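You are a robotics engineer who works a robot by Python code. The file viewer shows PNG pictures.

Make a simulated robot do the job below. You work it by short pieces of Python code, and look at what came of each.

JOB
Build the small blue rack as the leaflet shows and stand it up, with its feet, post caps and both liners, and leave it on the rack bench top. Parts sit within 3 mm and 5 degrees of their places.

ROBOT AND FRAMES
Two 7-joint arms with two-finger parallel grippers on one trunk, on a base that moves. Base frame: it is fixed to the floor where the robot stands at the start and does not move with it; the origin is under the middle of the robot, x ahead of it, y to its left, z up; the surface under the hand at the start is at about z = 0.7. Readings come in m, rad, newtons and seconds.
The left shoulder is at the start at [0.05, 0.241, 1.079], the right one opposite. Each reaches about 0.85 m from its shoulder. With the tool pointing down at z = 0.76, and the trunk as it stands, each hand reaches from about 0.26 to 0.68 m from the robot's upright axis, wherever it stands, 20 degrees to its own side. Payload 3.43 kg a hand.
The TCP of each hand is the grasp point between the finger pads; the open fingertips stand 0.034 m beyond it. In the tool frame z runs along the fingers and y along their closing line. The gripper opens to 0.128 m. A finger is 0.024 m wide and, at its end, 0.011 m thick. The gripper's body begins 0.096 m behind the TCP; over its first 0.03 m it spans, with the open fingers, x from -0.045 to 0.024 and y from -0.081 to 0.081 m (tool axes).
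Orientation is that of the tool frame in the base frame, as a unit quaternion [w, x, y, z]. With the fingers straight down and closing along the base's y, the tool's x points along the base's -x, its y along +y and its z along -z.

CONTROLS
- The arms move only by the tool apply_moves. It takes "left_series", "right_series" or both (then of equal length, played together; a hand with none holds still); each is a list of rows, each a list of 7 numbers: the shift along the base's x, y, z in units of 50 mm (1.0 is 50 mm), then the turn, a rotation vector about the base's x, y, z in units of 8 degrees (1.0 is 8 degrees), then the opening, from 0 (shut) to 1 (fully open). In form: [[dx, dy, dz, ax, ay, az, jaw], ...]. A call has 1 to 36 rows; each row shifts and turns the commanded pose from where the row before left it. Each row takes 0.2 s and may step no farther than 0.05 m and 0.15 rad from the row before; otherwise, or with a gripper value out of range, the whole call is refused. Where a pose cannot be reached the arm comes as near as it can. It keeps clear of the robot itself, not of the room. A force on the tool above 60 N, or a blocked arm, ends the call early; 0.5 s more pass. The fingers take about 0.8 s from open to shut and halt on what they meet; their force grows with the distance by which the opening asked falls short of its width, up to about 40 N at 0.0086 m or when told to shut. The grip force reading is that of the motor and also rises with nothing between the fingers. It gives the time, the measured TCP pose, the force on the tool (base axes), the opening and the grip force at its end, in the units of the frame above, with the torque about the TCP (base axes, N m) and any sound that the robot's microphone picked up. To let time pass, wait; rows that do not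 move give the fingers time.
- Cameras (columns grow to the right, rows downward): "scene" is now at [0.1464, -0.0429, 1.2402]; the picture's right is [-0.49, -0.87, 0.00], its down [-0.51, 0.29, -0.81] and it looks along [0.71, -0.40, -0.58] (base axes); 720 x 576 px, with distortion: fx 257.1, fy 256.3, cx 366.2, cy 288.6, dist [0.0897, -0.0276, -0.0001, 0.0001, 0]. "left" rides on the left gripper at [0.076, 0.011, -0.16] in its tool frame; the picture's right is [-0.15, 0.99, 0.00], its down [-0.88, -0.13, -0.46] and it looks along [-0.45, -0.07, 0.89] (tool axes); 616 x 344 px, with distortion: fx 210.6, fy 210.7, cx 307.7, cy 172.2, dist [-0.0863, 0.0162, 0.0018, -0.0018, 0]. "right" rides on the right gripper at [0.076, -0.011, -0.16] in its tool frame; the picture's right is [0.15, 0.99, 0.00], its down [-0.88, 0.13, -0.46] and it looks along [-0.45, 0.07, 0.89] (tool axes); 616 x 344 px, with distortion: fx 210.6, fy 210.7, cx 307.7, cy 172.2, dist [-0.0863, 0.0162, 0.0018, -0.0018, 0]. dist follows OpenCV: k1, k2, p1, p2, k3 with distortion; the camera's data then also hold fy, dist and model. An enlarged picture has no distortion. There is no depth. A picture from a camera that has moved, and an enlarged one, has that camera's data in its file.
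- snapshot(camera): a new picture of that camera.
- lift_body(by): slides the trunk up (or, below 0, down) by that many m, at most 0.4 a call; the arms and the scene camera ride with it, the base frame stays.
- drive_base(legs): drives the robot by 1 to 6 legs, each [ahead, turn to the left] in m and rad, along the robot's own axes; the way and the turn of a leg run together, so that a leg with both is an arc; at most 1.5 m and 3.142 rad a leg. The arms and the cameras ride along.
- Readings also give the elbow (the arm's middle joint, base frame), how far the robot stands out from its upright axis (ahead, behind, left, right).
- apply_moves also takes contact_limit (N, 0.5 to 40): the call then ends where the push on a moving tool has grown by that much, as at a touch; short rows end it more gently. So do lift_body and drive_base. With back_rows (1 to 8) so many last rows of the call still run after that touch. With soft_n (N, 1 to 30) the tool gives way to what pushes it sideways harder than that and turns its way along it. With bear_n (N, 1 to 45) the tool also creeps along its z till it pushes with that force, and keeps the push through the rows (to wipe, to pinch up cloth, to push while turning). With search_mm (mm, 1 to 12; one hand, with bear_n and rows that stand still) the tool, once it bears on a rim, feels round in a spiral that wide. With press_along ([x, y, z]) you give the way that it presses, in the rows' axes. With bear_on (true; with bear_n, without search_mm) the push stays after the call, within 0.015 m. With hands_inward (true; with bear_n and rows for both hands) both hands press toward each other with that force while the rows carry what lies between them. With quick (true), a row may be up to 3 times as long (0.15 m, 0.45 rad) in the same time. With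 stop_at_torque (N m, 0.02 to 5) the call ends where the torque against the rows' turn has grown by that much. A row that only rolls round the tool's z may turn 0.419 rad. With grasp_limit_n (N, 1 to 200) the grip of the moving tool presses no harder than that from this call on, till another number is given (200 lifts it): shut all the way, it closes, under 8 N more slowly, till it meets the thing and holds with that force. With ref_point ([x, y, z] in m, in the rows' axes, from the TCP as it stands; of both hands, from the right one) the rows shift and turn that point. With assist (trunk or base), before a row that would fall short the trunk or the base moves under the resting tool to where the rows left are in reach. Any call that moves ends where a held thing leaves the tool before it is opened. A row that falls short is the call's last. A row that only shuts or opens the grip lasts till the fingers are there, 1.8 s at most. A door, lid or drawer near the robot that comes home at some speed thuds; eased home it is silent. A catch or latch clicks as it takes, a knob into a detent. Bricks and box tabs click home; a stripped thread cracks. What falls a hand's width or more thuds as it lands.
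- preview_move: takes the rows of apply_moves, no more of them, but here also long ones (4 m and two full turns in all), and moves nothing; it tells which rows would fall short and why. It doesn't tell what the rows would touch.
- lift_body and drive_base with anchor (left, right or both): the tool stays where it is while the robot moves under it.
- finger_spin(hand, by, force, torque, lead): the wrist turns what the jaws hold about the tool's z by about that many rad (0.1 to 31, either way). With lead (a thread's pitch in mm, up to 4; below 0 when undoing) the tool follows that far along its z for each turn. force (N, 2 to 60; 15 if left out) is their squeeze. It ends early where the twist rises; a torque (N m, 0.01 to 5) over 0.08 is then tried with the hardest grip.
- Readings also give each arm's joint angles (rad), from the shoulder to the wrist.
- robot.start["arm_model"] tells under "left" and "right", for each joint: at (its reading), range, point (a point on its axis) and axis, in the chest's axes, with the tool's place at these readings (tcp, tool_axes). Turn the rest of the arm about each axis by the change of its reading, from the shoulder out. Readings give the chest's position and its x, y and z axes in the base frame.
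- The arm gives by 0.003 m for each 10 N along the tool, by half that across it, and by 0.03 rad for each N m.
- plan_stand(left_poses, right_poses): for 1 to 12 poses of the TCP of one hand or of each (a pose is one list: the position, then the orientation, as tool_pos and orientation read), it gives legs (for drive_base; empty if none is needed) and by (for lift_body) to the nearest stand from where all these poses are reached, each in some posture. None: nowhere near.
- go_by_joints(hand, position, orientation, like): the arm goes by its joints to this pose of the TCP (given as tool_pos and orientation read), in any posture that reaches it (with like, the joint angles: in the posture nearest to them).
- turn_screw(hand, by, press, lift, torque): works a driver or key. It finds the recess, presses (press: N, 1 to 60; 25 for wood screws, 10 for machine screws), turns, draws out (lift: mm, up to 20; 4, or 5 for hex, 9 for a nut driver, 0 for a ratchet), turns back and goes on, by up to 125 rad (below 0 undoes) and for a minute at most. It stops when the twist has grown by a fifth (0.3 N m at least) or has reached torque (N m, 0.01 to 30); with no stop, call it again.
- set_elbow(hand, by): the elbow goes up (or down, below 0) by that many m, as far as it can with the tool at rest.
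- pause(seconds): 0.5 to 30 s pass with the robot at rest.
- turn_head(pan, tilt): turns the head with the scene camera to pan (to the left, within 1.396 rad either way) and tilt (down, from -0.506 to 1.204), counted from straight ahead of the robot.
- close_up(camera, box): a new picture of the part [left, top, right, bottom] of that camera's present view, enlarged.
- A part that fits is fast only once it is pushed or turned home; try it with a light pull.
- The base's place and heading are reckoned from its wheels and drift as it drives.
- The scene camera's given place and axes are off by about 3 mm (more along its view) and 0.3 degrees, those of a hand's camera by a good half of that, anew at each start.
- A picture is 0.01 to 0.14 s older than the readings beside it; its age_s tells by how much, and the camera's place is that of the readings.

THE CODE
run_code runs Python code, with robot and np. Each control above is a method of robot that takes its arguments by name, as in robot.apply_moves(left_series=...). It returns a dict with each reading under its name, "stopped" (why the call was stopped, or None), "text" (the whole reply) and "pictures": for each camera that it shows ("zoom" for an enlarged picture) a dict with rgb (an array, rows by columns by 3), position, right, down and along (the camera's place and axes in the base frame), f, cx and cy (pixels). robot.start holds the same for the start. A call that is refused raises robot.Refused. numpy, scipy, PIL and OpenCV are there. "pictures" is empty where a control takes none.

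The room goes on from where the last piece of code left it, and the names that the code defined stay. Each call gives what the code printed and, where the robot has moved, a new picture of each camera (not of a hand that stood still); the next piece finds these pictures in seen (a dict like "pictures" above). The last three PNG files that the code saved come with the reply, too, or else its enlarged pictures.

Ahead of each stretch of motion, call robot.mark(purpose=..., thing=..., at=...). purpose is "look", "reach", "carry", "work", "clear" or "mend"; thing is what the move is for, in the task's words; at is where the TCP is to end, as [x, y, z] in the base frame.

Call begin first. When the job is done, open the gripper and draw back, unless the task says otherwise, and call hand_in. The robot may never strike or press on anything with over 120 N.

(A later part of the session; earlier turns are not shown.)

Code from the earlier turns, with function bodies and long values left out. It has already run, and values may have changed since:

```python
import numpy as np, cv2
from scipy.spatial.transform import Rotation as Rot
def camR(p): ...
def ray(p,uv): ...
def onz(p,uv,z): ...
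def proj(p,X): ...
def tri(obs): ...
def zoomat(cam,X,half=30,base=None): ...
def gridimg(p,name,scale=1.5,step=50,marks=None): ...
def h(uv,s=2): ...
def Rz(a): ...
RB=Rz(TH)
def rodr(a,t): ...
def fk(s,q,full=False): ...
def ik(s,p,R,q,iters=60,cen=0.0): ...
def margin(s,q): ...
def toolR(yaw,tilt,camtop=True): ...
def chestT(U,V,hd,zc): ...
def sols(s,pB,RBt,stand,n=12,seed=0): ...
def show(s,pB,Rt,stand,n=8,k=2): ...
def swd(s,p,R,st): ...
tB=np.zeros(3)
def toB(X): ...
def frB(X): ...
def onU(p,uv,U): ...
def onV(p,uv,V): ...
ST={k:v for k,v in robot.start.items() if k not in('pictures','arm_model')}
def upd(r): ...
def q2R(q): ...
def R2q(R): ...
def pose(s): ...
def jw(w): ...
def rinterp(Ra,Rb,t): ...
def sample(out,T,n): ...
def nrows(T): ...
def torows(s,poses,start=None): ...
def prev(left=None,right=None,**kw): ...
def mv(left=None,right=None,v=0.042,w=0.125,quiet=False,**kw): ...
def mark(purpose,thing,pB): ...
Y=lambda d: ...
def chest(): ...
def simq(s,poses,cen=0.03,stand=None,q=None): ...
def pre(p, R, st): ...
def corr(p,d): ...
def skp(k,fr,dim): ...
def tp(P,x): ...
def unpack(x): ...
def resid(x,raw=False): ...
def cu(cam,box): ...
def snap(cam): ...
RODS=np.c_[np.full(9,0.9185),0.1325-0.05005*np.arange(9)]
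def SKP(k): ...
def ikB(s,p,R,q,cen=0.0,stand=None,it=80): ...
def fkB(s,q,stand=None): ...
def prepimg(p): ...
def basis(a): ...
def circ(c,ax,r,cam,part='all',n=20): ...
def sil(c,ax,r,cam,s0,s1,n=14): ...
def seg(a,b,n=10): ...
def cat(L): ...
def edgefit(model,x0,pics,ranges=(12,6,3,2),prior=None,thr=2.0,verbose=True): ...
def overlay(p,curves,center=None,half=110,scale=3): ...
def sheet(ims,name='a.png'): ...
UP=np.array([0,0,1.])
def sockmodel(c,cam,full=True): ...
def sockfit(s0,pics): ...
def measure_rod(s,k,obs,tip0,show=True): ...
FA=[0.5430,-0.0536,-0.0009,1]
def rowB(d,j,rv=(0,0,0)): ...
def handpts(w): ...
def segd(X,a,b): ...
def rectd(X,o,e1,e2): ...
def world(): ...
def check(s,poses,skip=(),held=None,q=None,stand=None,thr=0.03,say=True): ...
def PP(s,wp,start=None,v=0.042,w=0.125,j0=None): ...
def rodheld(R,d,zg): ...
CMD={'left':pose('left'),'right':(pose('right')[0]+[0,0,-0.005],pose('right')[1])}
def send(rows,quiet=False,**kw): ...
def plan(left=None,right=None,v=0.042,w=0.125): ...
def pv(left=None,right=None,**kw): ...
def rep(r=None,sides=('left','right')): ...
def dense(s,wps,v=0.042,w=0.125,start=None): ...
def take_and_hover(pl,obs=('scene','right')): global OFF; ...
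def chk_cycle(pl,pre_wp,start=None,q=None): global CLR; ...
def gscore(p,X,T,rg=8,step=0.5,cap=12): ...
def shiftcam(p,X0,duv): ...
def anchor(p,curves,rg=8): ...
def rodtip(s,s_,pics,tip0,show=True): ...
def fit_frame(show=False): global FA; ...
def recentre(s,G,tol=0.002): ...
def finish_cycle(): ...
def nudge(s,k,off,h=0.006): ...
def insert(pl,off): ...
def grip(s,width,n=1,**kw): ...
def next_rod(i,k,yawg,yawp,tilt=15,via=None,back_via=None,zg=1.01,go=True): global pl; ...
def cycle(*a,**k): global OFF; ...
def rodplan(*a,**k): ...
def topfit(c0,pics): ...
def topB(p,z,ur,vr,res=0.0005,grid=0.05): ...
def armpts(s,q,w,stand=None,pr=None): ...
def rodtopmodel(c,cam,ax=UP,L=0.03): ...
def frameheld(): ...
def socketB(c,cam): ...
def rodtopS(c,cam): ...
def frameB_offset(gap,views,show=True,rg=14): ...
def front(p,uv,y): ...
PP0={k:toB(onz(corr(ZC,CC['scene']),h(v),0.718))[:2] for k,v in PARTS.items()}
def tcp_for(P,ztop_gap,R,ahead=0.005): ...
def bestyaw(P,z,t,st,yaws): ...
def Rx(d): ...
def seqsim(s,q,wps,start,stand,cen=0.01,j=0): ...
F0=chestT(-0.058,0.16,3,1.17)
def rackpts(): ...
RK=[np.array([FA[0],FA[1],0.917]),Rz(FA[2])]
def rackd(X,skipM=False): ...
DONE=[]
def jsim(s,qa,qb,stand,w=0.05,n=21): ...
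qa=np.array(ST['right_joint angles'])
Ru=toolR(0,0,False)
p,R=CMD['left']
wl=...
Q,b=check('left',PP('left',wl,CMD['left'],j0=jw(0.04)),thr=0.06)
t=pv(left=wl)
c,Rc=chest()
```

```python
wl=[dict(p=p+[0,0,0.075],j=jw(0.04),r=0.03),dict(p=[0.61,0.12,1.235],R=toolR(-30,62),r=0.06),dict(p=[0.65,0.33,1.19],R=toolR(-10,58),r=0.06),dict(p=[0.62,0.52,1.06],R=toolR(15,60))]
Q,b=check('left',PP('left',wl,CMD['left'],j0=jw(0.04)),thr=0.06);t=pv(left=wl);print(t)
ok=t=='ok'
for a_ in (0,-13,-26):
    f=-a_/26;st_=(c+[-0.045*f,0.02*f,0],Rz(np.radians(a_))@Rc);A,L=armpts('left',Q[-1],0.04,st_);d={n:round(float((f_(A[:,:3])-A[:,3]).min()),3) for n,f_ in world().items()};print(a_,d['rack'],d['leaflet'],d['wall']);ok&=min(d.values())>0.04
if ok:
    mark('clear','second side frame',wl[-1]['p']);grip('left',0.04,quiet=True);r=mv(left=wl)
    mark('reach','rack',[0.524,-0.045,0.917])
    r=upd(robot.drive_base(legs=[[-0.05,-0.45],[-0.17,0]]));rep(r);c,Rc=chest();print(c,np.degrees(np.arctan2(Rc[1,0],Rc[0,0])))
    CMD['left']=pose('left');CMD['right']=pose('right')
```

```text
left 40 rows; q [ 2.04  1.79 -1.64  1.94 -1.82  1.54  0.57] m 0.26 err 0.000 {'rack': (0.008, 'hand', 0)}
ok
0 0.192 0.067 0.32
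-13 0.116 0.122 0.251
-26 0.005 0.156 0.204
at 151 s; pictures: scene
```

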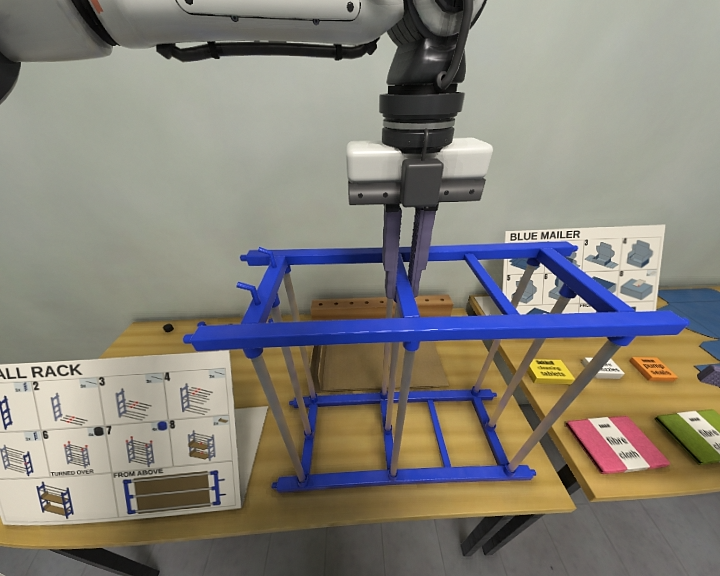

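```python
wl=[dict(p=p+[0,0,0.075],j=jw(0.04),r=0.03),dict(p=[0.61,0.12,1.235],R=toolR(-30,62),r=0.06),dict(p=[0.67,0.35,1.19],R=toolR(-10,58),r=0.06),dict(p=[0.63,0.60,1.08],R=toolR(10,60))]
Q,b=check('left',PP('left',wl,CMD['left'],j0=jw(0.04)),thr=0.06);t=pv(left=wl);print(t)
ok=t=='ok'
for a_ in (0,-13,-26):
    f=-a_/26;st_=(c+[-0.045*f,0.02*f,0],Rz(np.radians(a_))@Rc);A,L=armpts('left',Q[-1],0.04,st_);d={n:round(float((f_(A[:,:3])-A[:,3]).min()),3) for n,f_ in world().items()};print(a_,d['rack'],d['leaflet'],d['wall']);ok&=min(d.values())>0.04
if ok:
    mark('clear','second side frame',wl[-1]['p']);grip('left',0.04,quiet=True);r=mv(left=wl)
    mark('reach','rack',[0.524,-0.045,0.917])
    r=upd(robot.drive_base(legs=[[-0.05,-0.45],[-0.17,0]]));rep(r);c,Rc=chest();print(c,np.degrees(np.arctan2(Rc[1,0],Rc[0,0])))
    CMD['left']=pose('left');CMD['right']=pose('right')
```

```text
left 42 rows; q [ 2.06  1.78 -1.57  1.62 -1.76  1.53  0.19] m 0.27 err 0.000 {'rack': (0.008, 'hand', 0)}
ok
0 0.192 0.09 0.312
-13 0.162 0.156 0.223
-26 0.093 0.191 0.158
t=156.1 stopped:  [] chest z 1.166
  left p [0.6302 0.602  1.0819] err [0.2 2.  1.9] z [ 0.495  0.089 -0.864] y [ 0.171 -0.985 -0.003] F [-0.1 -0.   0.7] M [ 0.03 -0.01 -0.01] w 0.0394 
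      q [ 2.42  1.78 -1.84  1.62 -1.83  1.62  0.16] elb [0.26 0.57 1.13]
t=159.5 stopped:  [] chest z 1.167
  left p [0.6421 0.4534 1.0809] err [  12.1 -146.6    0.9] z [ 0.485 -0.133 -0.864] y [-0.269 -0.963 -0.003] F [-0.2  0.7  0.1] M [-0.02  0.    0.01] w 0.0394 
      q [ 2.42  1.78 -1.84  1.62 -1.83  1.62  0.16] elb [0.29 0.58 1.13]
  right p [-0.0017 -0.3801  1.0409] err [-411.7   49.9    0.9] z [0.759 0.649 0.052] y [ 0.65  -0.76  -0.007] F [-0.2  0.7  0.6] M [-0.02  0.03  0.  ] w 0.059 
      q [ 1.85  1.58 -2.3   1.4   0.13  1.58 -2.01] elb [-0.35 -0.32  1.16]
[-0.0611  0.1594  1.1665] -37.520404728205754
at 159 s; pictures: scene, right, left
```

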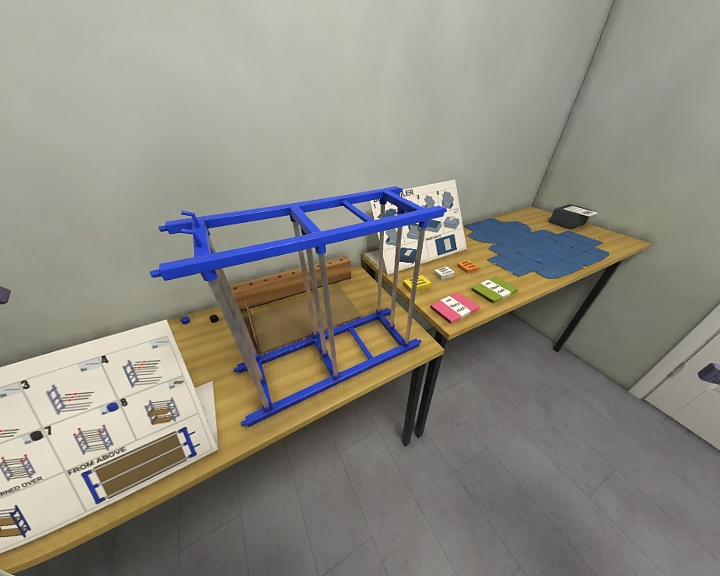

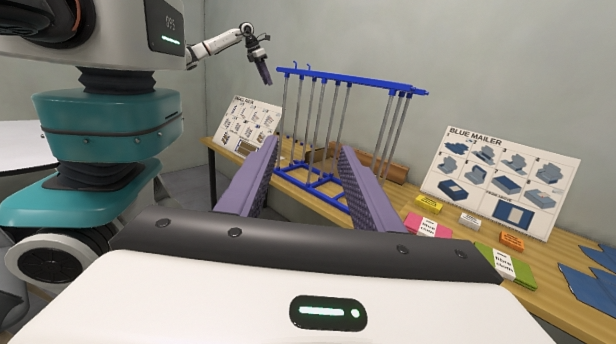

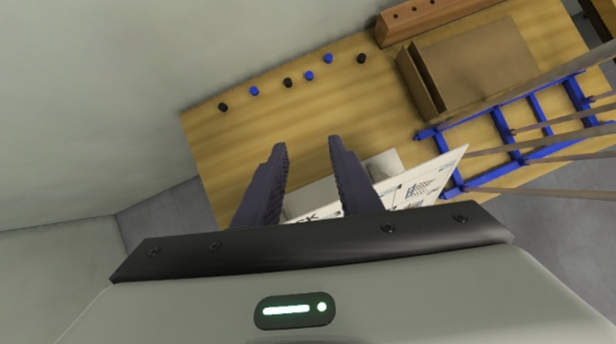

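```python
Lq=cu('left',[270,40,380,100]);gridimg(Lq,'a.png',2,0)
Lq2=cu('left',[200,70,300,125])
st_=(-0.0611,0.1594,3,1.1665)
pr,Rr_=pre([0.37,-0.07,0.935],Ru,st_)
qb,e=ikB('right',pr,Rr_,[0.3,1.0,-1.1,2.24,-1.1,-1.1,1.68]);print(qb.round(2),e)
try:
    r=upd(robot.go_by_joints(hand='right',position=list(map(float,frB(pr))),orientation=list(map(float,R2q(RB@Rr_))),like=list(map(float,qb))));CMD['right']=(pr,Rr_);rep(r,['right'])
except robot.Refused as e: print('refused',e)
```

```text
[ 0.11  1.1  -1.12  2.37 -1.11 -1.29  1.78] 1.9498286648313704e-11
t=164.5 stopped:  [] chest z 1.167
  right p [ 0.1176 -0.2934  0.9336] err [ 0.   1.7 -1.5] z [ 0.761 -0.649  0.004] y [0.649 0.761 0.002] F [ 0.9 -0.3 -0.3] M [ 0.02 -0.03  0.03] w 0.059 
      q [ 0.08  1.1  -1.09  2.37 -1.12 -1.27  1.78] elb [-0.31 -0.29  1.01]
at 165 s; pictures: scene, right, a.png
```

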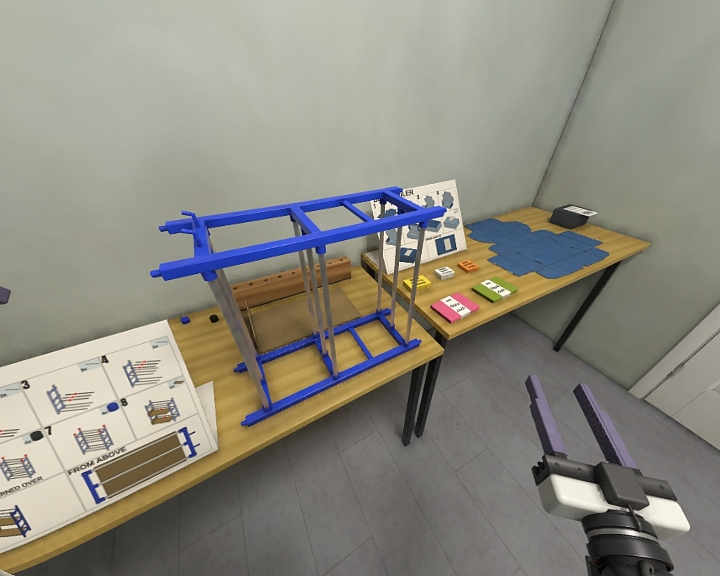

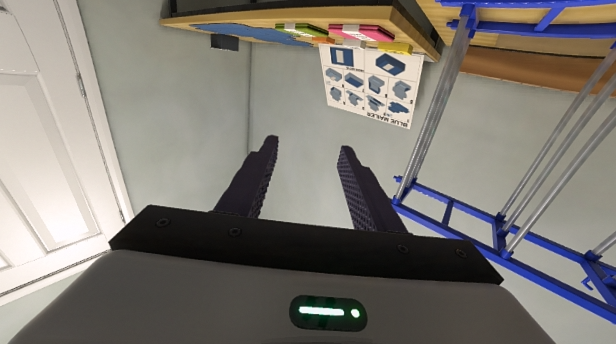

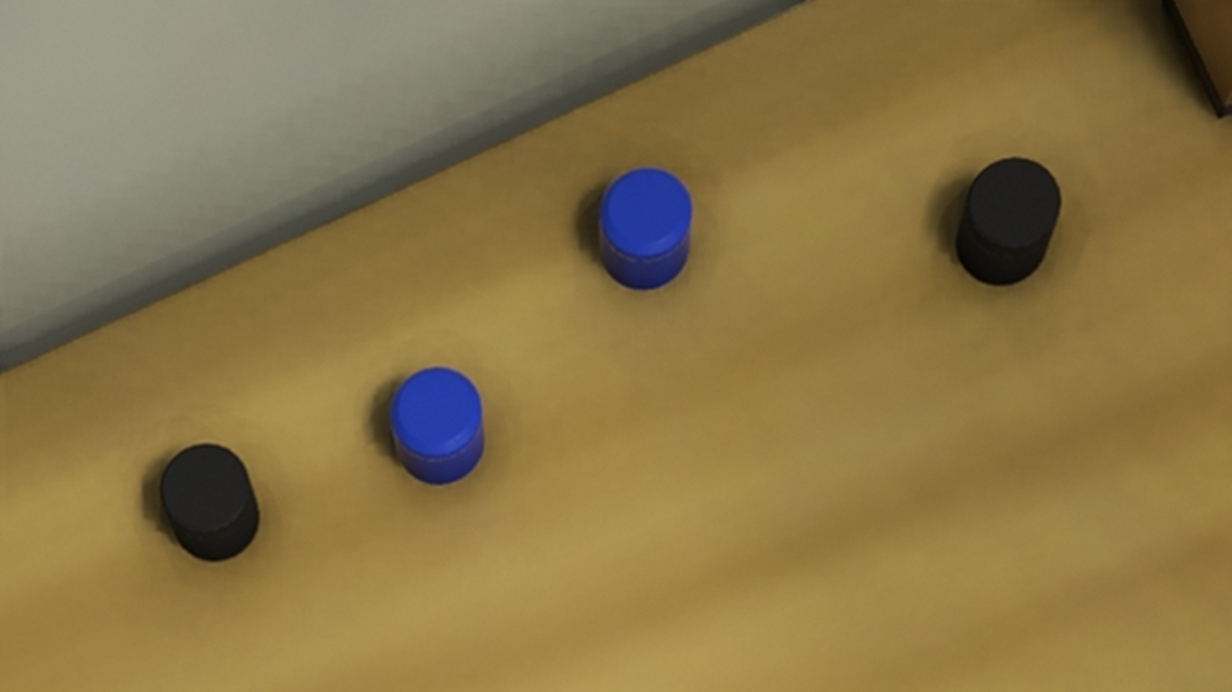

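```python
r=upd(robot.drive_base(legs=[[0,0.707]]));CMD['left']=pose('left');CMD['right']=pose('right');rep(r);c,Rc=chest();print(c,np.degrees(np.arctan2(Rc[1,0],Rc[0,0])))
def rackcurves(o,R,cam,Ls=(-0.19,0.19),n=12):
    L=[]
    for hh in (-0.231,0,0.1756):
        for u in (-0.082,0,0.082):
            L.append(sil(o+R@[u,hh,0],R[:,2],0.006,cam,Ls[0],Ls[1],n))
            for sg in (-1,1):
                c_=o+R@[u,hh,sg*0.1845];L.append(sil(c_,sg*R[:,2],0.0095,cam,0.002,0.012,3));L.append(circ(c_,R[:,2],0.0095,cam,'near',8))
    return cat(L)
def fit_rack(pics,dof=(0,1,5),ranges=(12,6,3,2),show='a.png',center=None):
    global RK
    o0,R0=RK
    def un(x):
        d=np.zeros(6);d[list(dof)]=x;return o0+d[:3],Rot.from_rotvec(d[3:]/0.2).as_matrix()@R0
    x=edgefit(lambda x,cam,p:rackcurves(*un(x),cam),np.zeros(len(dof)),pics,ranges=ranges);RK=list(un(x))
    print('  rack',RK[0].round(4),'moved rot deg',np.degrees(Rot.from_matrix(RK[1]@R0.T).as_rotvec()).round(2))
    if show:sheet([overlay(p,[(rackcurves(*RK,toB(p['position']))[0],(255,0,0))],scale=1) for p in pics],show)
RK0=[RK[0].copy(),RK[1].copy()]
p=snap('scene');uv=proj(p,frB(rackcurves(*RK,toB(p['position']))[0]));box=[*(uv.min(0)-15),*(uv.max(0)+15)];print(box)
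fit_rack([cu('scene',np.clip(box,0,[720,576,720,576])),snap('right')])
```

```text
t=166.9 stopped:  [] chest z 1.167
  left p [0.2948 0.8324 1.0826] err [0. 0. 0.] z [ 0.46   0.204 -0.864] y [ 0.403 -0.915 -0.002] F [-0.4 -0.7 -0.8] M [ 0.01 -0.01 -0.01] w 0.0394 
      q [ 2.38  1.78 -1.81  1.62 -1.82  1.61  0.17] elb [-0.06  0.71  1.13]
  right p [ 0.3666 -0.0768  0.9353] err [0. 0. 0.] z [ 1.    -0.021  0.001] y [0.021 1.    0.   ] F [-0.4 -0.2  0. ] M [0.01 0.03 0.02] w 0.059 
      q [ 0.08  1.1  -1.09  2.37 -1.12 -1.27  1.78] elb [ 0.03 -0.34  1.01]
[-0.061   0.1593  1.1667] 2.040610268627609
[np.float64(395.1118433578179), np.float64(205.21167484427679), np.float64(787.8496042712256), np.float64(451.2446149065861)]
  fit med|res| 0.51 px, inliers 438/792
  rack [ 0.5506 -0.047   0.917 ] moved rot deg [0.   0.   0.01]
at 167 s; pictures: scene, right, left, a.png
```

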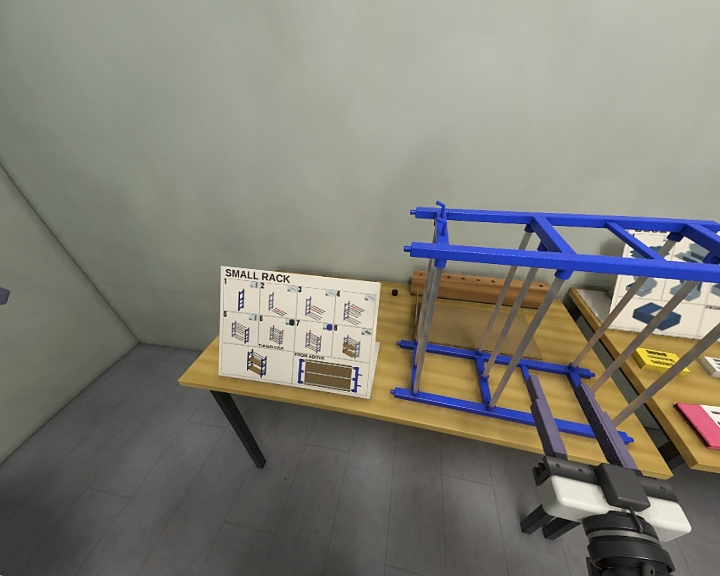

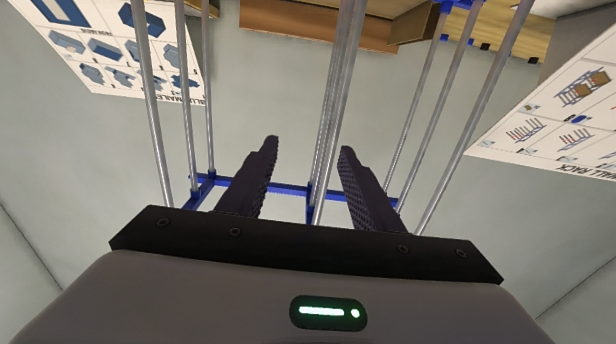

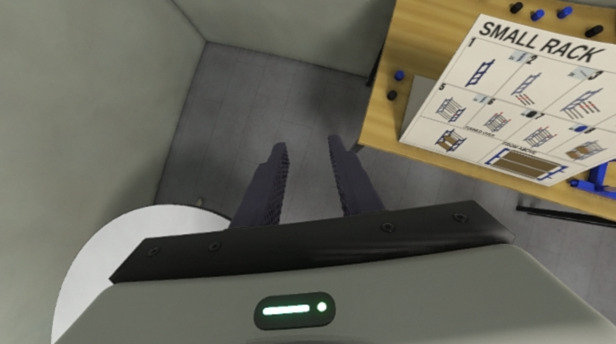

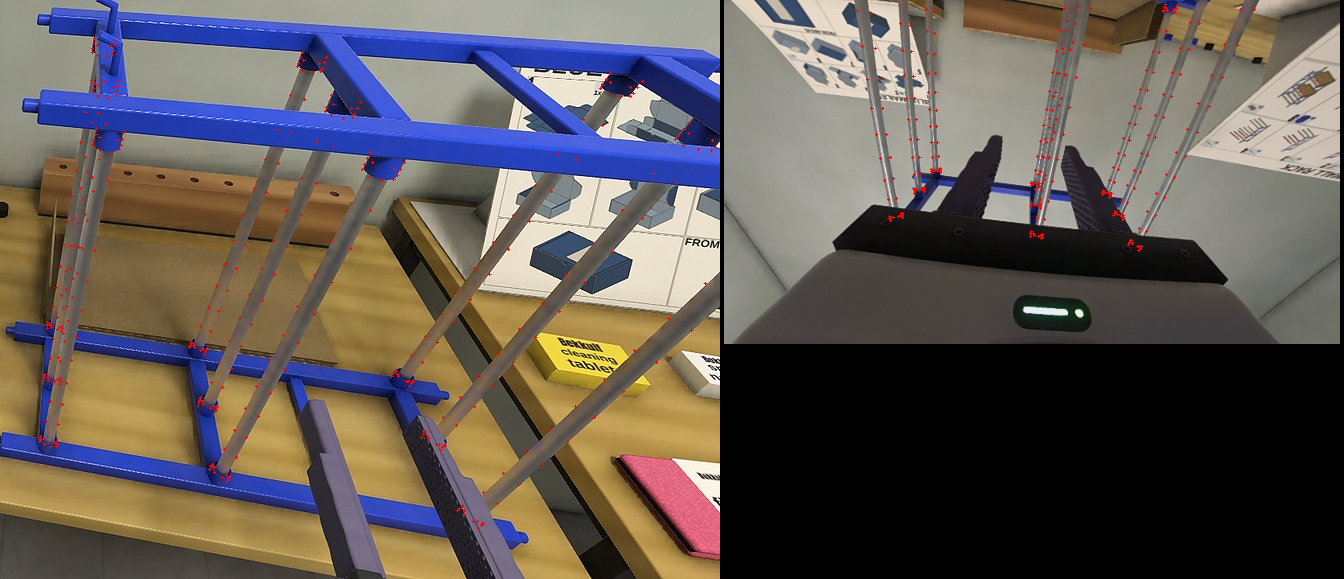

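```python
def shift_frame(d,yaw=0,about=None):
    """things were seen displaced by d (and yaw about a point): move the bench frame with them"""
    global tB,RB
    about=np.zeros(3) if about is None else np.array(about,float)
    cm={s:(frB(CMD[s][0]),RB@CMD[s][1]) for s in CMD}
    Rn=RB@Rz(yaw);tB=frB(about+np.r_[d[:2],0])-Rn@about;RB=Rn
    for s in cm:CMD[s]=(toB(cm[s][0]),RB.T@cm[s][1])
shift_frame(RK[0]-RK0[0]);RK=[RK0[0].copy(),RK0[1].copy()]
Lr=cu('left',[360,55,440,115]);gridimg(Lr,'a.png',1,50)
Rg=RK[1]@Ru;G=RK[0]+RK[1]@[-0.022,0,0]
wr=[dict(p=G-Rg[:,2]*0.125,R=Rg,j=jw(0.045),r=0.02),dict(p=G,v=0.03)]
check('right',PP('right',wr,CMD['right']));t=pv(right=wr+[dict(p=[0.55,-0.12,1.06]),dict(R=Rx(-90)@Ru)]);print(t)
if t=='ok':
    mark('reach','rack',G);r=mv(right=wr);recentre('right',G,0.002);grip('right',0)
```

```text
right 14 rows; q [ 0.4   0.76 -0.98  1.9  -0.87 -0.96  1.66] m 0.16 err 0.000 {'rack': (0.017, 'hand', 13)}
ok
t=168.8 stopped:  [] chest z 1.168
  right p [ 0.5261 -0.0423  0.9174] err [0.9 1.8 0.4] z [ 1.    -0.007  0.004] y [0.007 1.    0.002] F [ 0.6 -0.2  0.9] M [-0.02  0.06 -0.01] w 0.0454 
      q [ 0.42  0.77 -1.    1.89 -0.88 -0.96  1.69] elb [ 0.11 -0.28  0.96]
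t=170.2 stopped:  [] chest z 1.168
  right p [ 0.526  -0.0464  0.9161] err [ 0.7 -2.3 -0.9] z [ 1.    -0.012  0.006] y [0.012 1.    0.001] F [-0.3  1.5  1.1] M [-0.02  0.17 -0.02] w 0.0109 
      q [ 0.42  0.78 -1.    1.89 -0.88 -0.97  1.7 ] elb [ 0.11 -0.28  0.96]
at 170 s; pictures: scene, right, a.png
```

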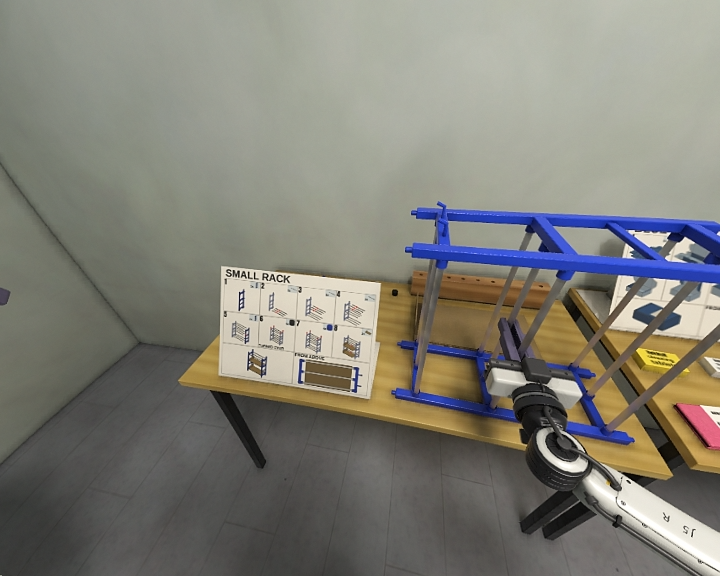

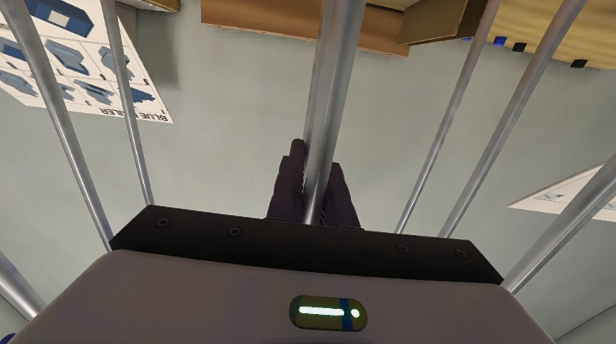

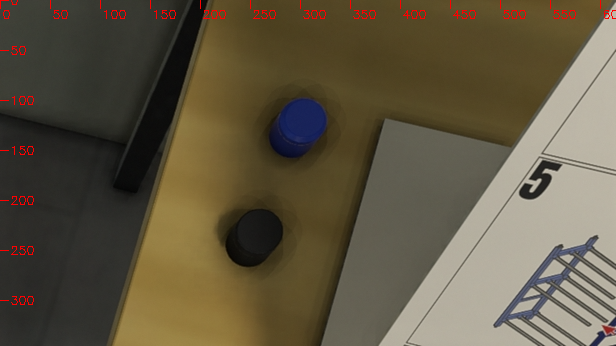

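```python
print('c4',toB(onz(Lr,(302,120),0.719)),'f4',toB(onz(Lr,(259,230),0.719)))
pG,RG=pose('right')
RKT=[RG.T@(np.array([RK[0][0],pG[1],RK[0][2]])-pG),np.round(RG.T@RK[1])]   # rack in the right tool frame
print(RKT)
def rackheld():
    L=[]
    for a,b,r_ in rackpts():
        for t in np.linspace(0,1,9):L.append(np.r_[RKT[0]+RKT[1]@(np.array(a)*(1-t)+np.array(b)*t),r_])
    return np.array(L)
def rack_now():
    global RK
    p,R=pose('right');RK=[p+R@RKT[0],R@RKT[1]];return RK
Rud=Rx(-90)@Ru
wr=[dict(p=pG+[0,0,0.05],R=Ru,r=0.03,v=0.025),dict(p=[0.535,-0.12,1.06],r=0.04,v=0.035),dict(p=[0.535,-0.12,1.06],R=Rud,w=0.11)]
P=PP('right',wr,CMD['right']);Q,b=check('right',P,held=rackheld(),skip=['rack'],thr=0.06)
H=rackheld();print('lowest',[round(float((H[:,:3]@R.T+p)[:,2].min()),3) for p,R,j in P[::3]]);t=pv(right=wr);print(t)
```

```text
c4 [0.6107 0.7068 0.719 ] f4 [0.5522 0.7118 0.719 ]
[array([-0.0008,  0.0003,  0.0213]), array([[ 0.,  0., -1.],
       [ 0.,  1.,  0.],
       [ 1., -0.,  0.]])]
   right 42 rows; q [ 0.87  1.19 -1.16  2.14 -0.4  -0.95  0.09] m 0.37 err 0.000 {'leaflet': (0.035, 'held', 2), 'bench': (0.001, 'held', 0), 'lips': (0.017, 'held', 5)}
lowest [0.713, 0.748, 0.787, 0.825, 0.825, 0.796, 0.772, 0.756, 0.746, 0.744, 0.75, 0.762, 0.782, 0.809]
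ok
at 170 s; pictures: scene
```

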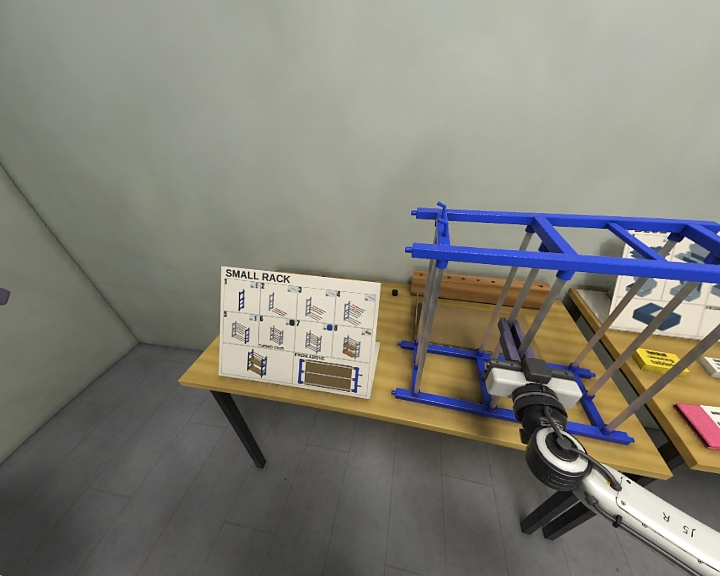

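```python
mark('carry','rack',[0.66,-0.03,0.938])
r=mv(right=wr)
rack_now();p=snap('scene');uv=proj(p,frB(rackcurves(*RK,toB(p['position']))[0]));box=[*(uv.min(0)-15),*(uv.max(0)+15)]
fit_rack([cu('scene',np.clip(box,0,[720,576,720,576])),snap('right')],dof=range(6))
```

```text
t=175.0 stopped:  [] chest z 1.167
  right p [ 0.5355 -0.1209  1.058 ] err [ 0.5 -0.9 -2. ] z [ 1.     0.006 -0.006] y [-0.006  0.006 -1.   ] F [-0.1  0.6 -6.9] M [-0.05  0.14  0.  ] w 0.0109 
      q [ 0.9   1.2  -1.19  2.15 -0.39 -0.95  0.11] elb [ 0.11 -0.35  1.09]
  fit med|res| 0.64 px, inliers 217/792
  rack [ 0.5578 -0.1167  1.0569] moved rot deg [0.24 0.16 0.6 ]
at 175 s; pictures: scene, right, a.png
```

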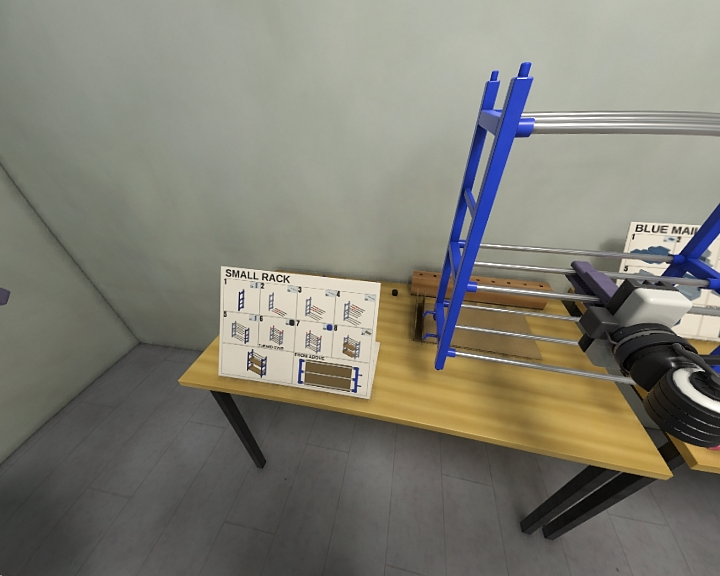

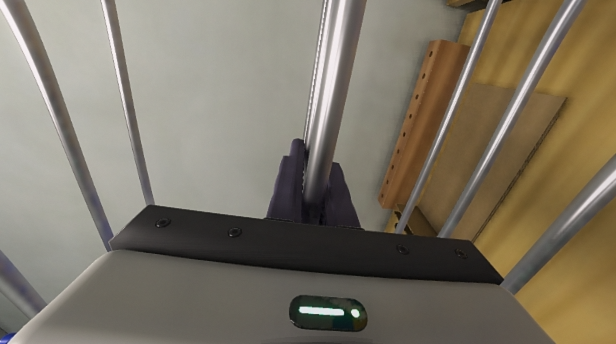

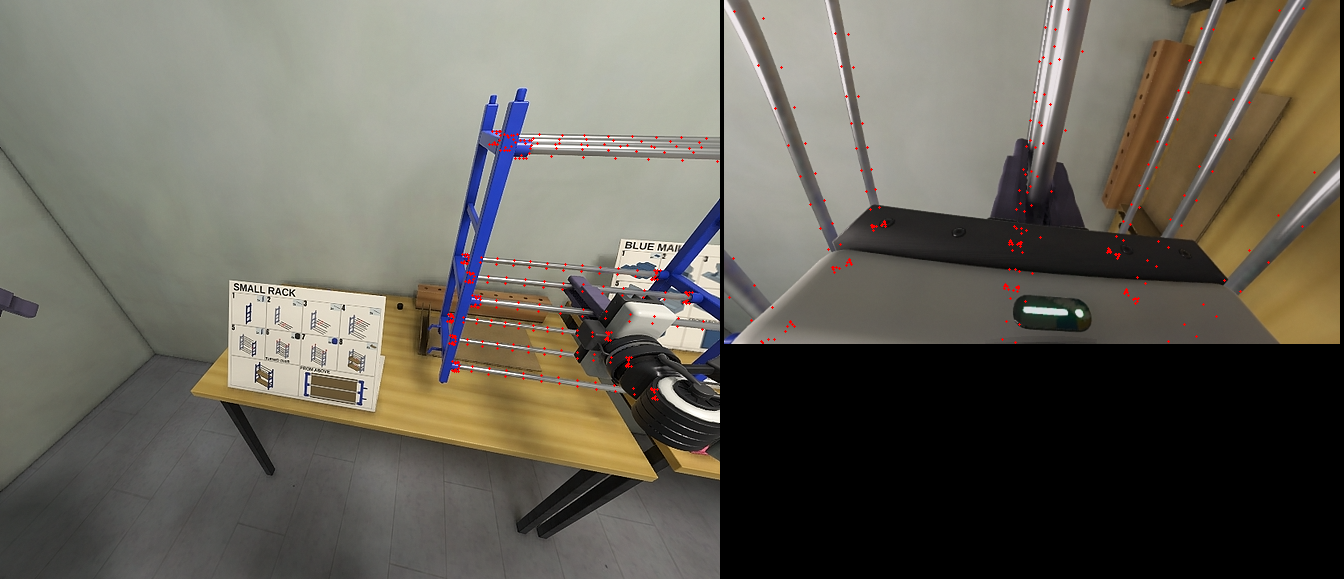

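```python
def drive_check(legs,held_r=None):
    c,Rc=chest();best={};W=world();W.pop('rack',None);pr={s:(Rc.T@(pose(s)[0]-c),Rc.T@pose(s)[1]) for s in CMD}
    for a,th in legs:
        for i in range(10):
            Rm=Rz(th/20)@Rc;c=c+Rm[:,0]*a/10;Rc=Rz(th/10)@Rc
            for s in CMD:
                A,L=armpts(s,np.array(ST[s+'_joint angles']),ST[s+'_gripper_width'],(c,Rc))
                if s=='right' and held_r is not None:A=np.r_[A,np.c_[(held_r[:,:3]@pr[s][1].T+pr[s][0])@Rc.T+c,held_r[:,3]]]
                for n,f in W.items():best[s,n]=min(best.get((s,n),9),round(float((f(A[:,:3])-A[:,3]).min()),3))
    print('end',c.round(3),round(np.degrees(np.arctan2(Rc[1,0],Rc[0,0])),1),{k:v for k,v in best.items() if v<0.1});return min(best.values())
def drove(r):
    upd(r);CMD['left']=pose('left');CMD['right']=pose('right');rep(r);c,Rc=chest();print('  stand',c.round(3),round(np.degrees(np.arctan2(Rc[1,0],Rc[0,0])),1))
legs=[[0.283,-0.42]]
if drive_check(legs,rackheld())>0.03:
    drove(robot.drive_base(legs=legs))
```

```text
end [0.213 0.114 1.167] -22.0 {('left', 'leaflet'): 0.092, ('right', 'holder'): 0.067, ('right', 'lips'): 0.057}
t=182.4 stopped:  [] chest z 1.167
  left p [0.8095 0.5872 1.0821] err [0. 0. 0.] z [ 0.503  0.009 -0.864] y [ 0.007 -1.    -0.006] F [-0.4 -0.2  0.6] M [-0.   -0.02  0.02] w 0.0394 
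      q [ 2.37  1.78 -1.81  1.62 -1.82  1.61  0.17] elb [0.43 0.62 1.13]
  right p [ 0.6493 -0.3861  1.0577] err [0. 0. 0.] z [ 0.919 -0.393  0.   ] y [-0.  0. -1.] F [ 0.1  0.3 -6.6] M [0.03 0.13 0.02] w 0.0109 
      q [ 0.89  1.2  -1.19  2.14 -0.4  -0.95  0.11] elb [ 0.17 -0.43  1.09]
  stand [0.215 0.113 1.167] -21.5
at 182 s; pictures: scene, right, left
```

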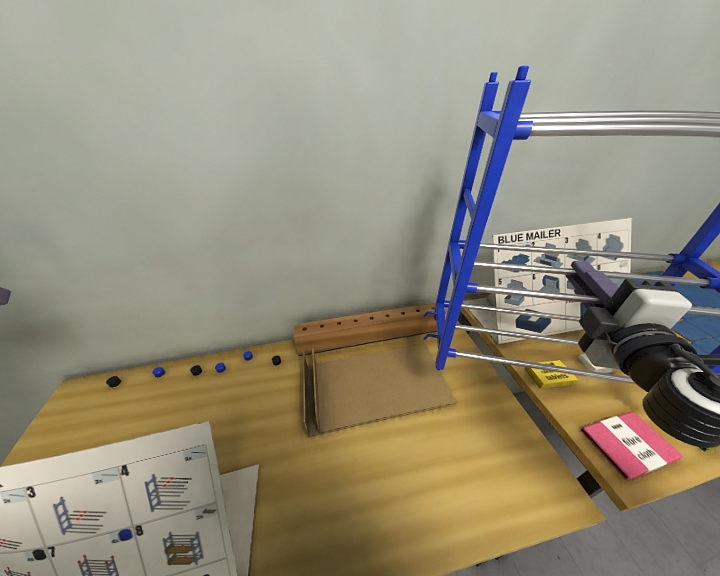

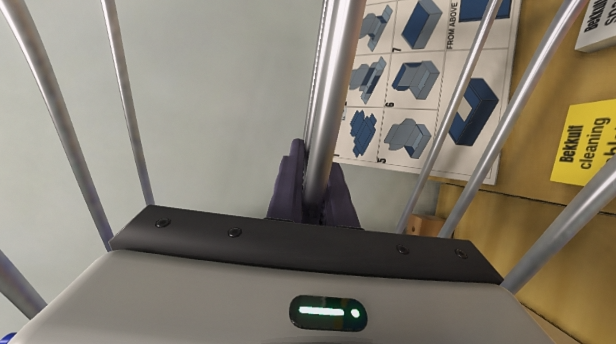

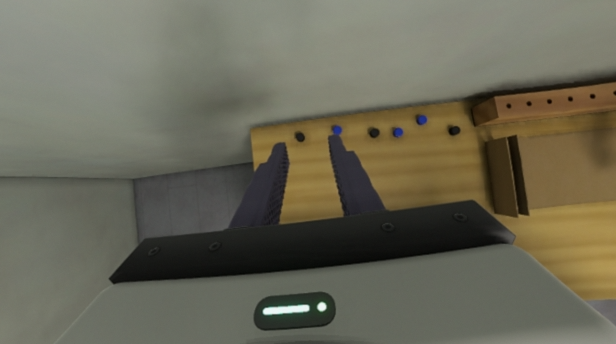

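```python
Z5=cu('scene',[280,300,470,450]);gridimg(Z5,'a.png',2,0,marks=[frB([*RODS[i],0.785]) for i in range(9)])
Z5L=cu('left',[465,85,616,225]);gridimg(Z5L,'b.png',2,0,marks=[frB([*RODS[i],0.785]) for i in range(9)])
```

```text
at 182 s; pictures: a.png, b.png
```

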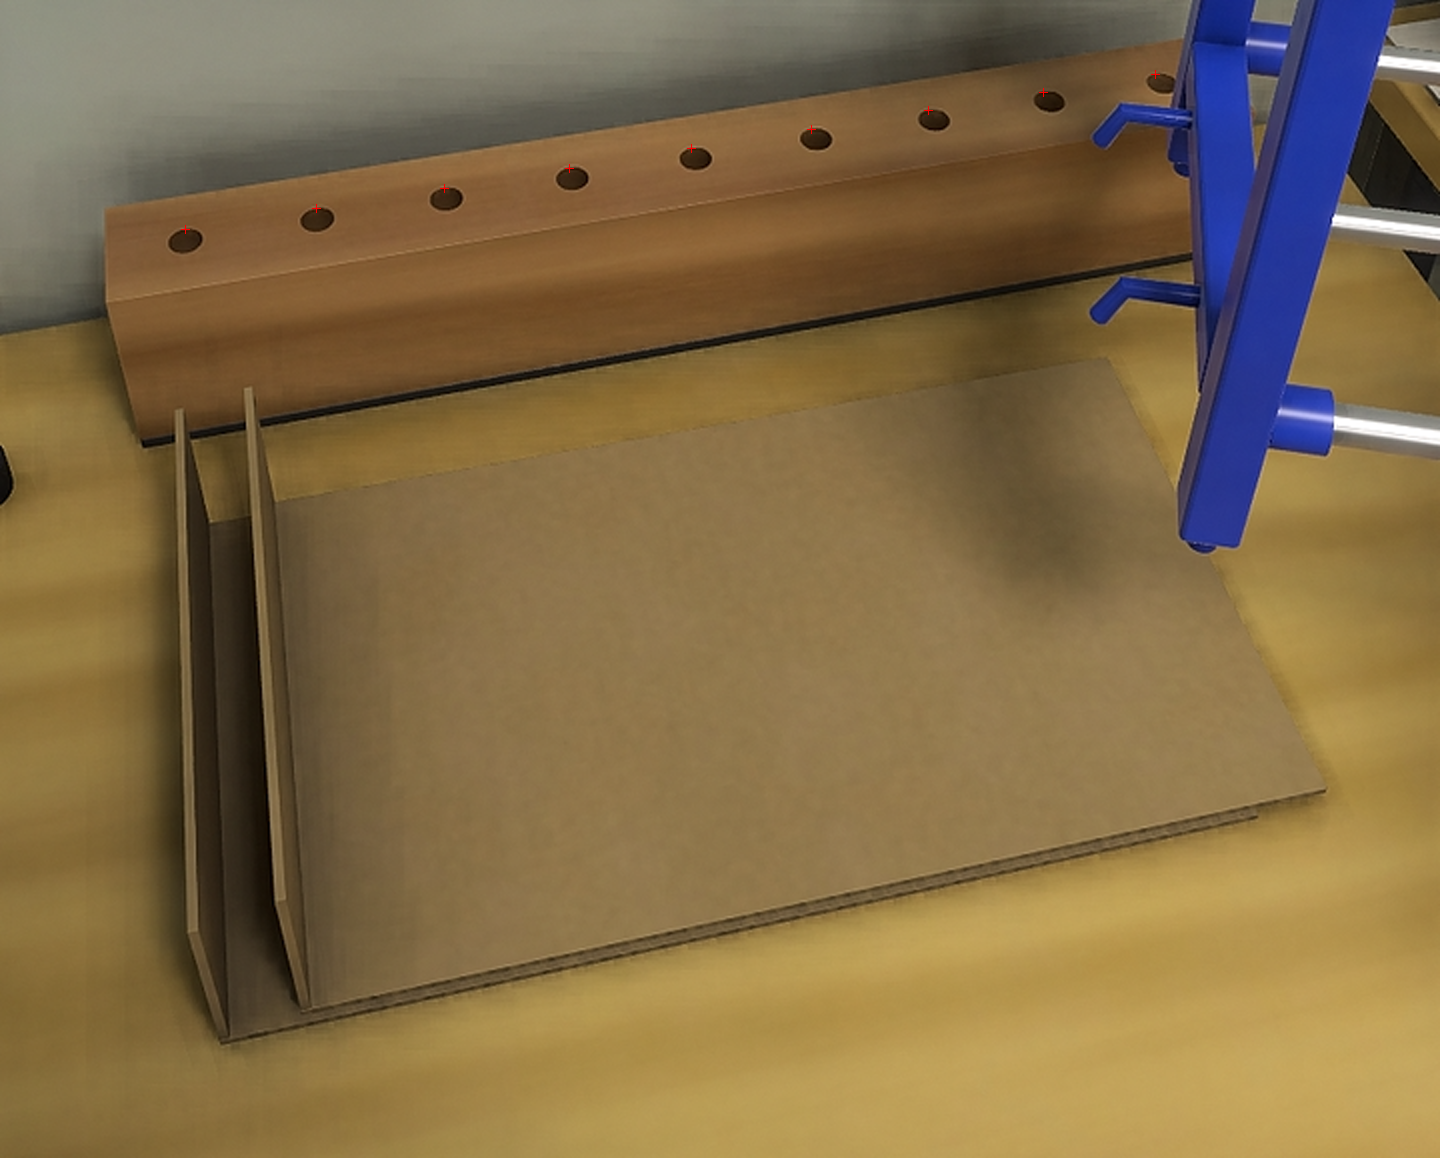

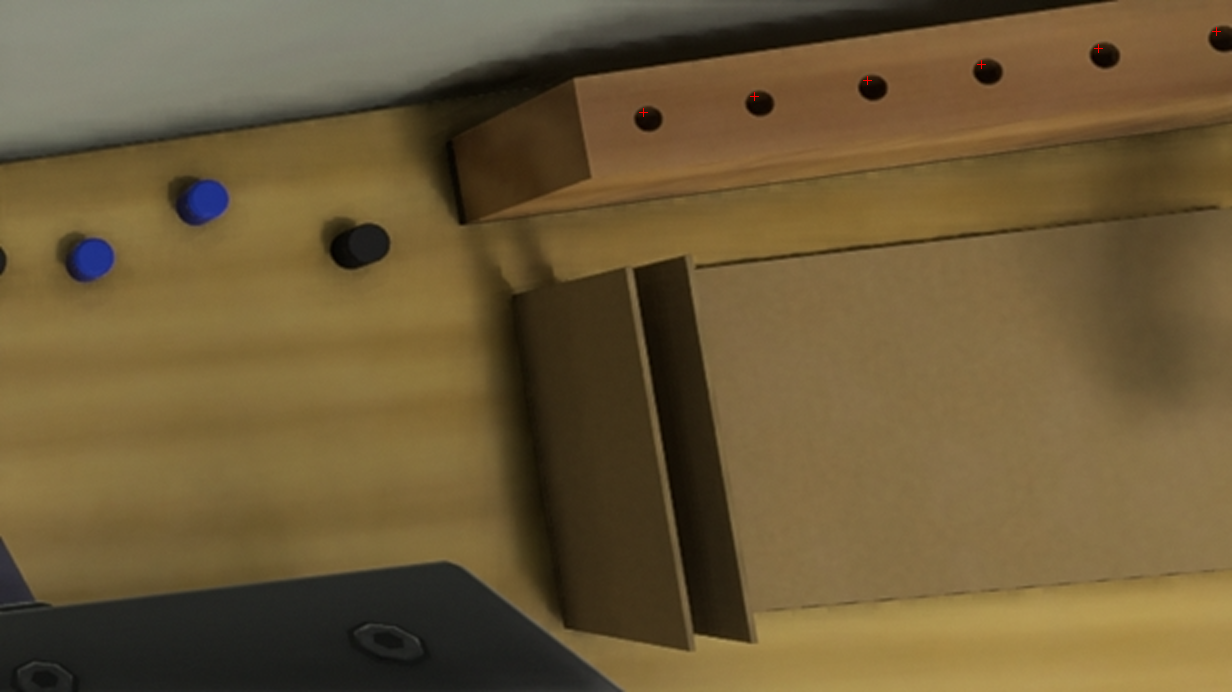

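```python
hs=[(185,240),(317,219),(446,198),(572,178),(695,158),(816,139)];hl=[(648,118),(760,103),(873,87),(988,71),(1105,55),(1222,38)]
Hs=np.array([toB(tri([(Z5,h(a)),(Z5L,h(b))])[0]) for a,b in zip(hs,hl)]);print(Hs-np.c_[RODS[:6],np.full(6,0.785)],tri([(Z5,h(hs[0])),(Z5L,h(hl[0]))])[1])
d=(Hs[:,:2]-RODS[:6]).mean(0);shift_frame(d);print('shift',d)
for n,a,b in (('outer lip far top',(180,411),(629,268)),('outer lip near top',(193,932),(691,650)),('inner far top',(248,388),(689,256)),('inner near top',(280,901),(754,642)),('outer near bottom',(221,1045),(566,627))):
    X,res=tri([(Z5,h(a)),(Z5L,h(b))]);print(n,toB(X),res)
for n,q,z_ in (('top liner near right',(1326,789),0.705),('far right',(1107,357),0.705),('near left',(303,1008),0.705),('bottom near right',(1258,815),0.7025)):print(n,toB(onz(Z5,h(q),z_)))
def partcurves(x,cam,r=0.011,hh=0.02):
    c=np.r_[x[:2],x[2] if len(x)>2 else 0.70];return cat([sil(c,UP,r,cam,0.002,hh-0.002,6),circ(c,UP,r,cam,'near',24),circ(c+[0,0,hh],UP,r,cam,'far',24)])
ims=[]
for k in ('f1','c1','c2','f2','c3','f3'):
    c0=np.r_[PP0[k],0.70];pics=[zoomat('scene',frB(c0),48),zoomat('left',frB(c0),29)]
    d,_=gscore(pics[0],*partcurves(c0,toB(pics[0]['position'])),24,1);c0=toB(onz(pics[0],proj(pics[0],frB(c0))+d,0.70))
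    x=edgefit(lambda x,cam,p:partcurves(x[:3],cam,x[3],x[4]),[*c0,0.011,0.02],pics,ranges=(6,3,2),verbose=False,prior=[.01,.01,.001,.003,.005]);print(k,x);PP0[k]=x[:2]
    ims.append(np.vstack([overlay(p,[(partcurves(x[:3],toB(p['position']),x[3],x[4])[0],(255,0,0))],c0+[0,0,0.01],50,2) for p in pics]))
sheet(ims)
```

```text
[[-0.0044 -0.0004  0.0001]
 [-0.0048 -0.0005  0.0003]
 [-0.0046 -0.0006  0.0002]
 [-0.0046 -0.0007  0.0001]
 [-0.0048 -0.0006  0.0003]
 [-0.0042 -0.0011 -0.0005]] [0.0012 0.0012]
shift [-0.0046 -0.0006]
outer lip far top [0.8492 0.1387 0.7694] [0.0013 0.0013]
outer lip near top [0.6602 0.1411 0.7687] [0.0015 0.0015]
inner far top [0.851  0.114  0.7732] [0.0012 0.0012]
inner near top [0.6619 0.116  0.7722] [0.0017 0.0017]
outer near bottom [0.6601 0.1422 0.7   ] [0.0021 0.0021]
top liner near right [ 0.6561 -0.222   0.705 ]
far right [ 0.8466 -0.2249  0.705 ]
near left [0.6612 0.1177 0.705 ]
bottom near right [ 0.654  -0.1968  0.7025]
f1 [0.8855 0.2229 0.701  0.0115 0.0163]
c1 [0.9218 0.3042 0.7019 0.0112 0.0153]
c2 [0.8936 0.3694 0.7062 0.0112 0.0152]
f2 [0.9049 0.4331 0.7001 0.0115 0.0164]
c3 [0.9219 0.5263 0.7022 0.0112 0.0153]
f3 [0.9164 0.6238 0.7032 0.0114 0.0163]
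at 182 s; pictures: a.png
```

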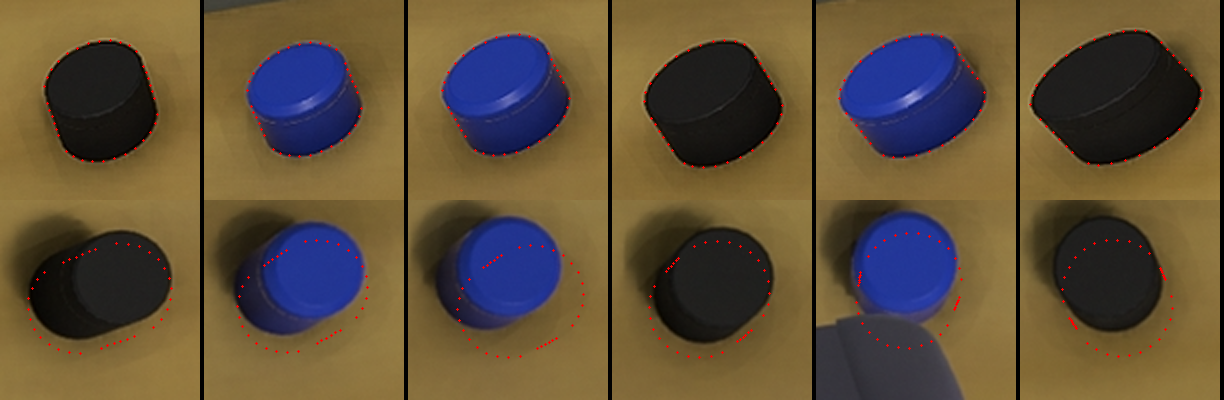

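```python
rack_now()
Rl=toolR(-0.7,90);GL=np.array([0.79,0.1395,0.769])
wl=[dict(p=[0.80,0.28,0.97],R=toolR(-1,80),j=jw(0.013),r=0.08),dict(p=GL+[0,0,0.10],R=Rl,r=0.03),dict(p=GL+[0,0,0.05],v=0.03)]
full=wl+[dict(p=GL,r=0),dict(p=GL+[-0.265,0,0.001])]
Q,b=check('left',PP('left',full,CMD['left']),thr=0.06,skip=['lips','bench']);t=pv(left=full);print(t)
if t=='ok' and min(v_[0] for v_ in b.values())>0.02:
    mark('reach','liners',GL);r=mv(left=wl)
    Z6=cu('left',[230,60,400,230]);gridimg(Z6,'a.png',2,0,marks=[frB([u,0.1395-(u-0.79)*0.012,0.769]) for u in (0.70,0.75,0.79,0.83,0.849)])
```

```text
left 46 rows; q [ 1.24  0.7  -1.88  2.26 -2.11  1.35  2.02] m 0.25 err 0.000 {'leaflet': (0.016, 'hand', 40)}
ok
at 182 s; pictures: scene
```

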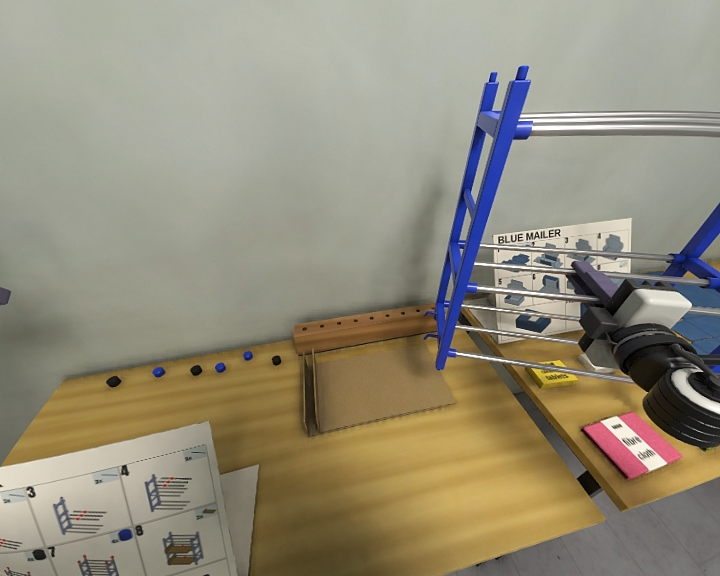

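```python
full=wl+[dict(p=GL,r=0),dict(p=GL+[-0.12,-0.02,0.001]),dict(p=GL+[-0.265,-0.022,0.001])]
Q,b=check('left',PP('left',full,CMD['left']),thr=0.06,skip=['lips','bench']);t=pv(left=full);print(t,fkB('left',Q[-1])[2][3])
if t=='ok' and min(v_[0] for v_ in b.values())>0.02:
    mark('reach','liners',GL);r=mv(left=wl)
    Z6=cu('left',[230,60,400,230]);gridimg(Z6,'a.png',2,0,marks=[frB([u,0.1395-(u-0.79)*0.012,0.769]) for u in (0.70,0.75,0.79,0.83,0.849)])
```

```text
left 46 rows; q [ 1.25  0.62 -1.87  2.21 -2.08  1.35  2.05] m 0.30 err 0.000 {'leaflet': (0.035, 'fore', 45)}
ok [0.6457 0.3828 1.0799]
t=186.4 stopped:  [] chest z 1.165
  left p [0.7888 0.1385 0.8192] err [-1.2 -1.   0.2] z [ 0.002  0.    -1.   ] y [-0.013 -1.    -0.   ] F [-0.3  0.2 -0.6] M [ 0.02 -0.06  0.  ] w 0.0131 
      q [ 1.65  0.63 -2.06  1.45 -1.44  1.14  1.14] elb [0.66 0.38 1.18]
at 186 s; pictures: scene, left, a.png
```

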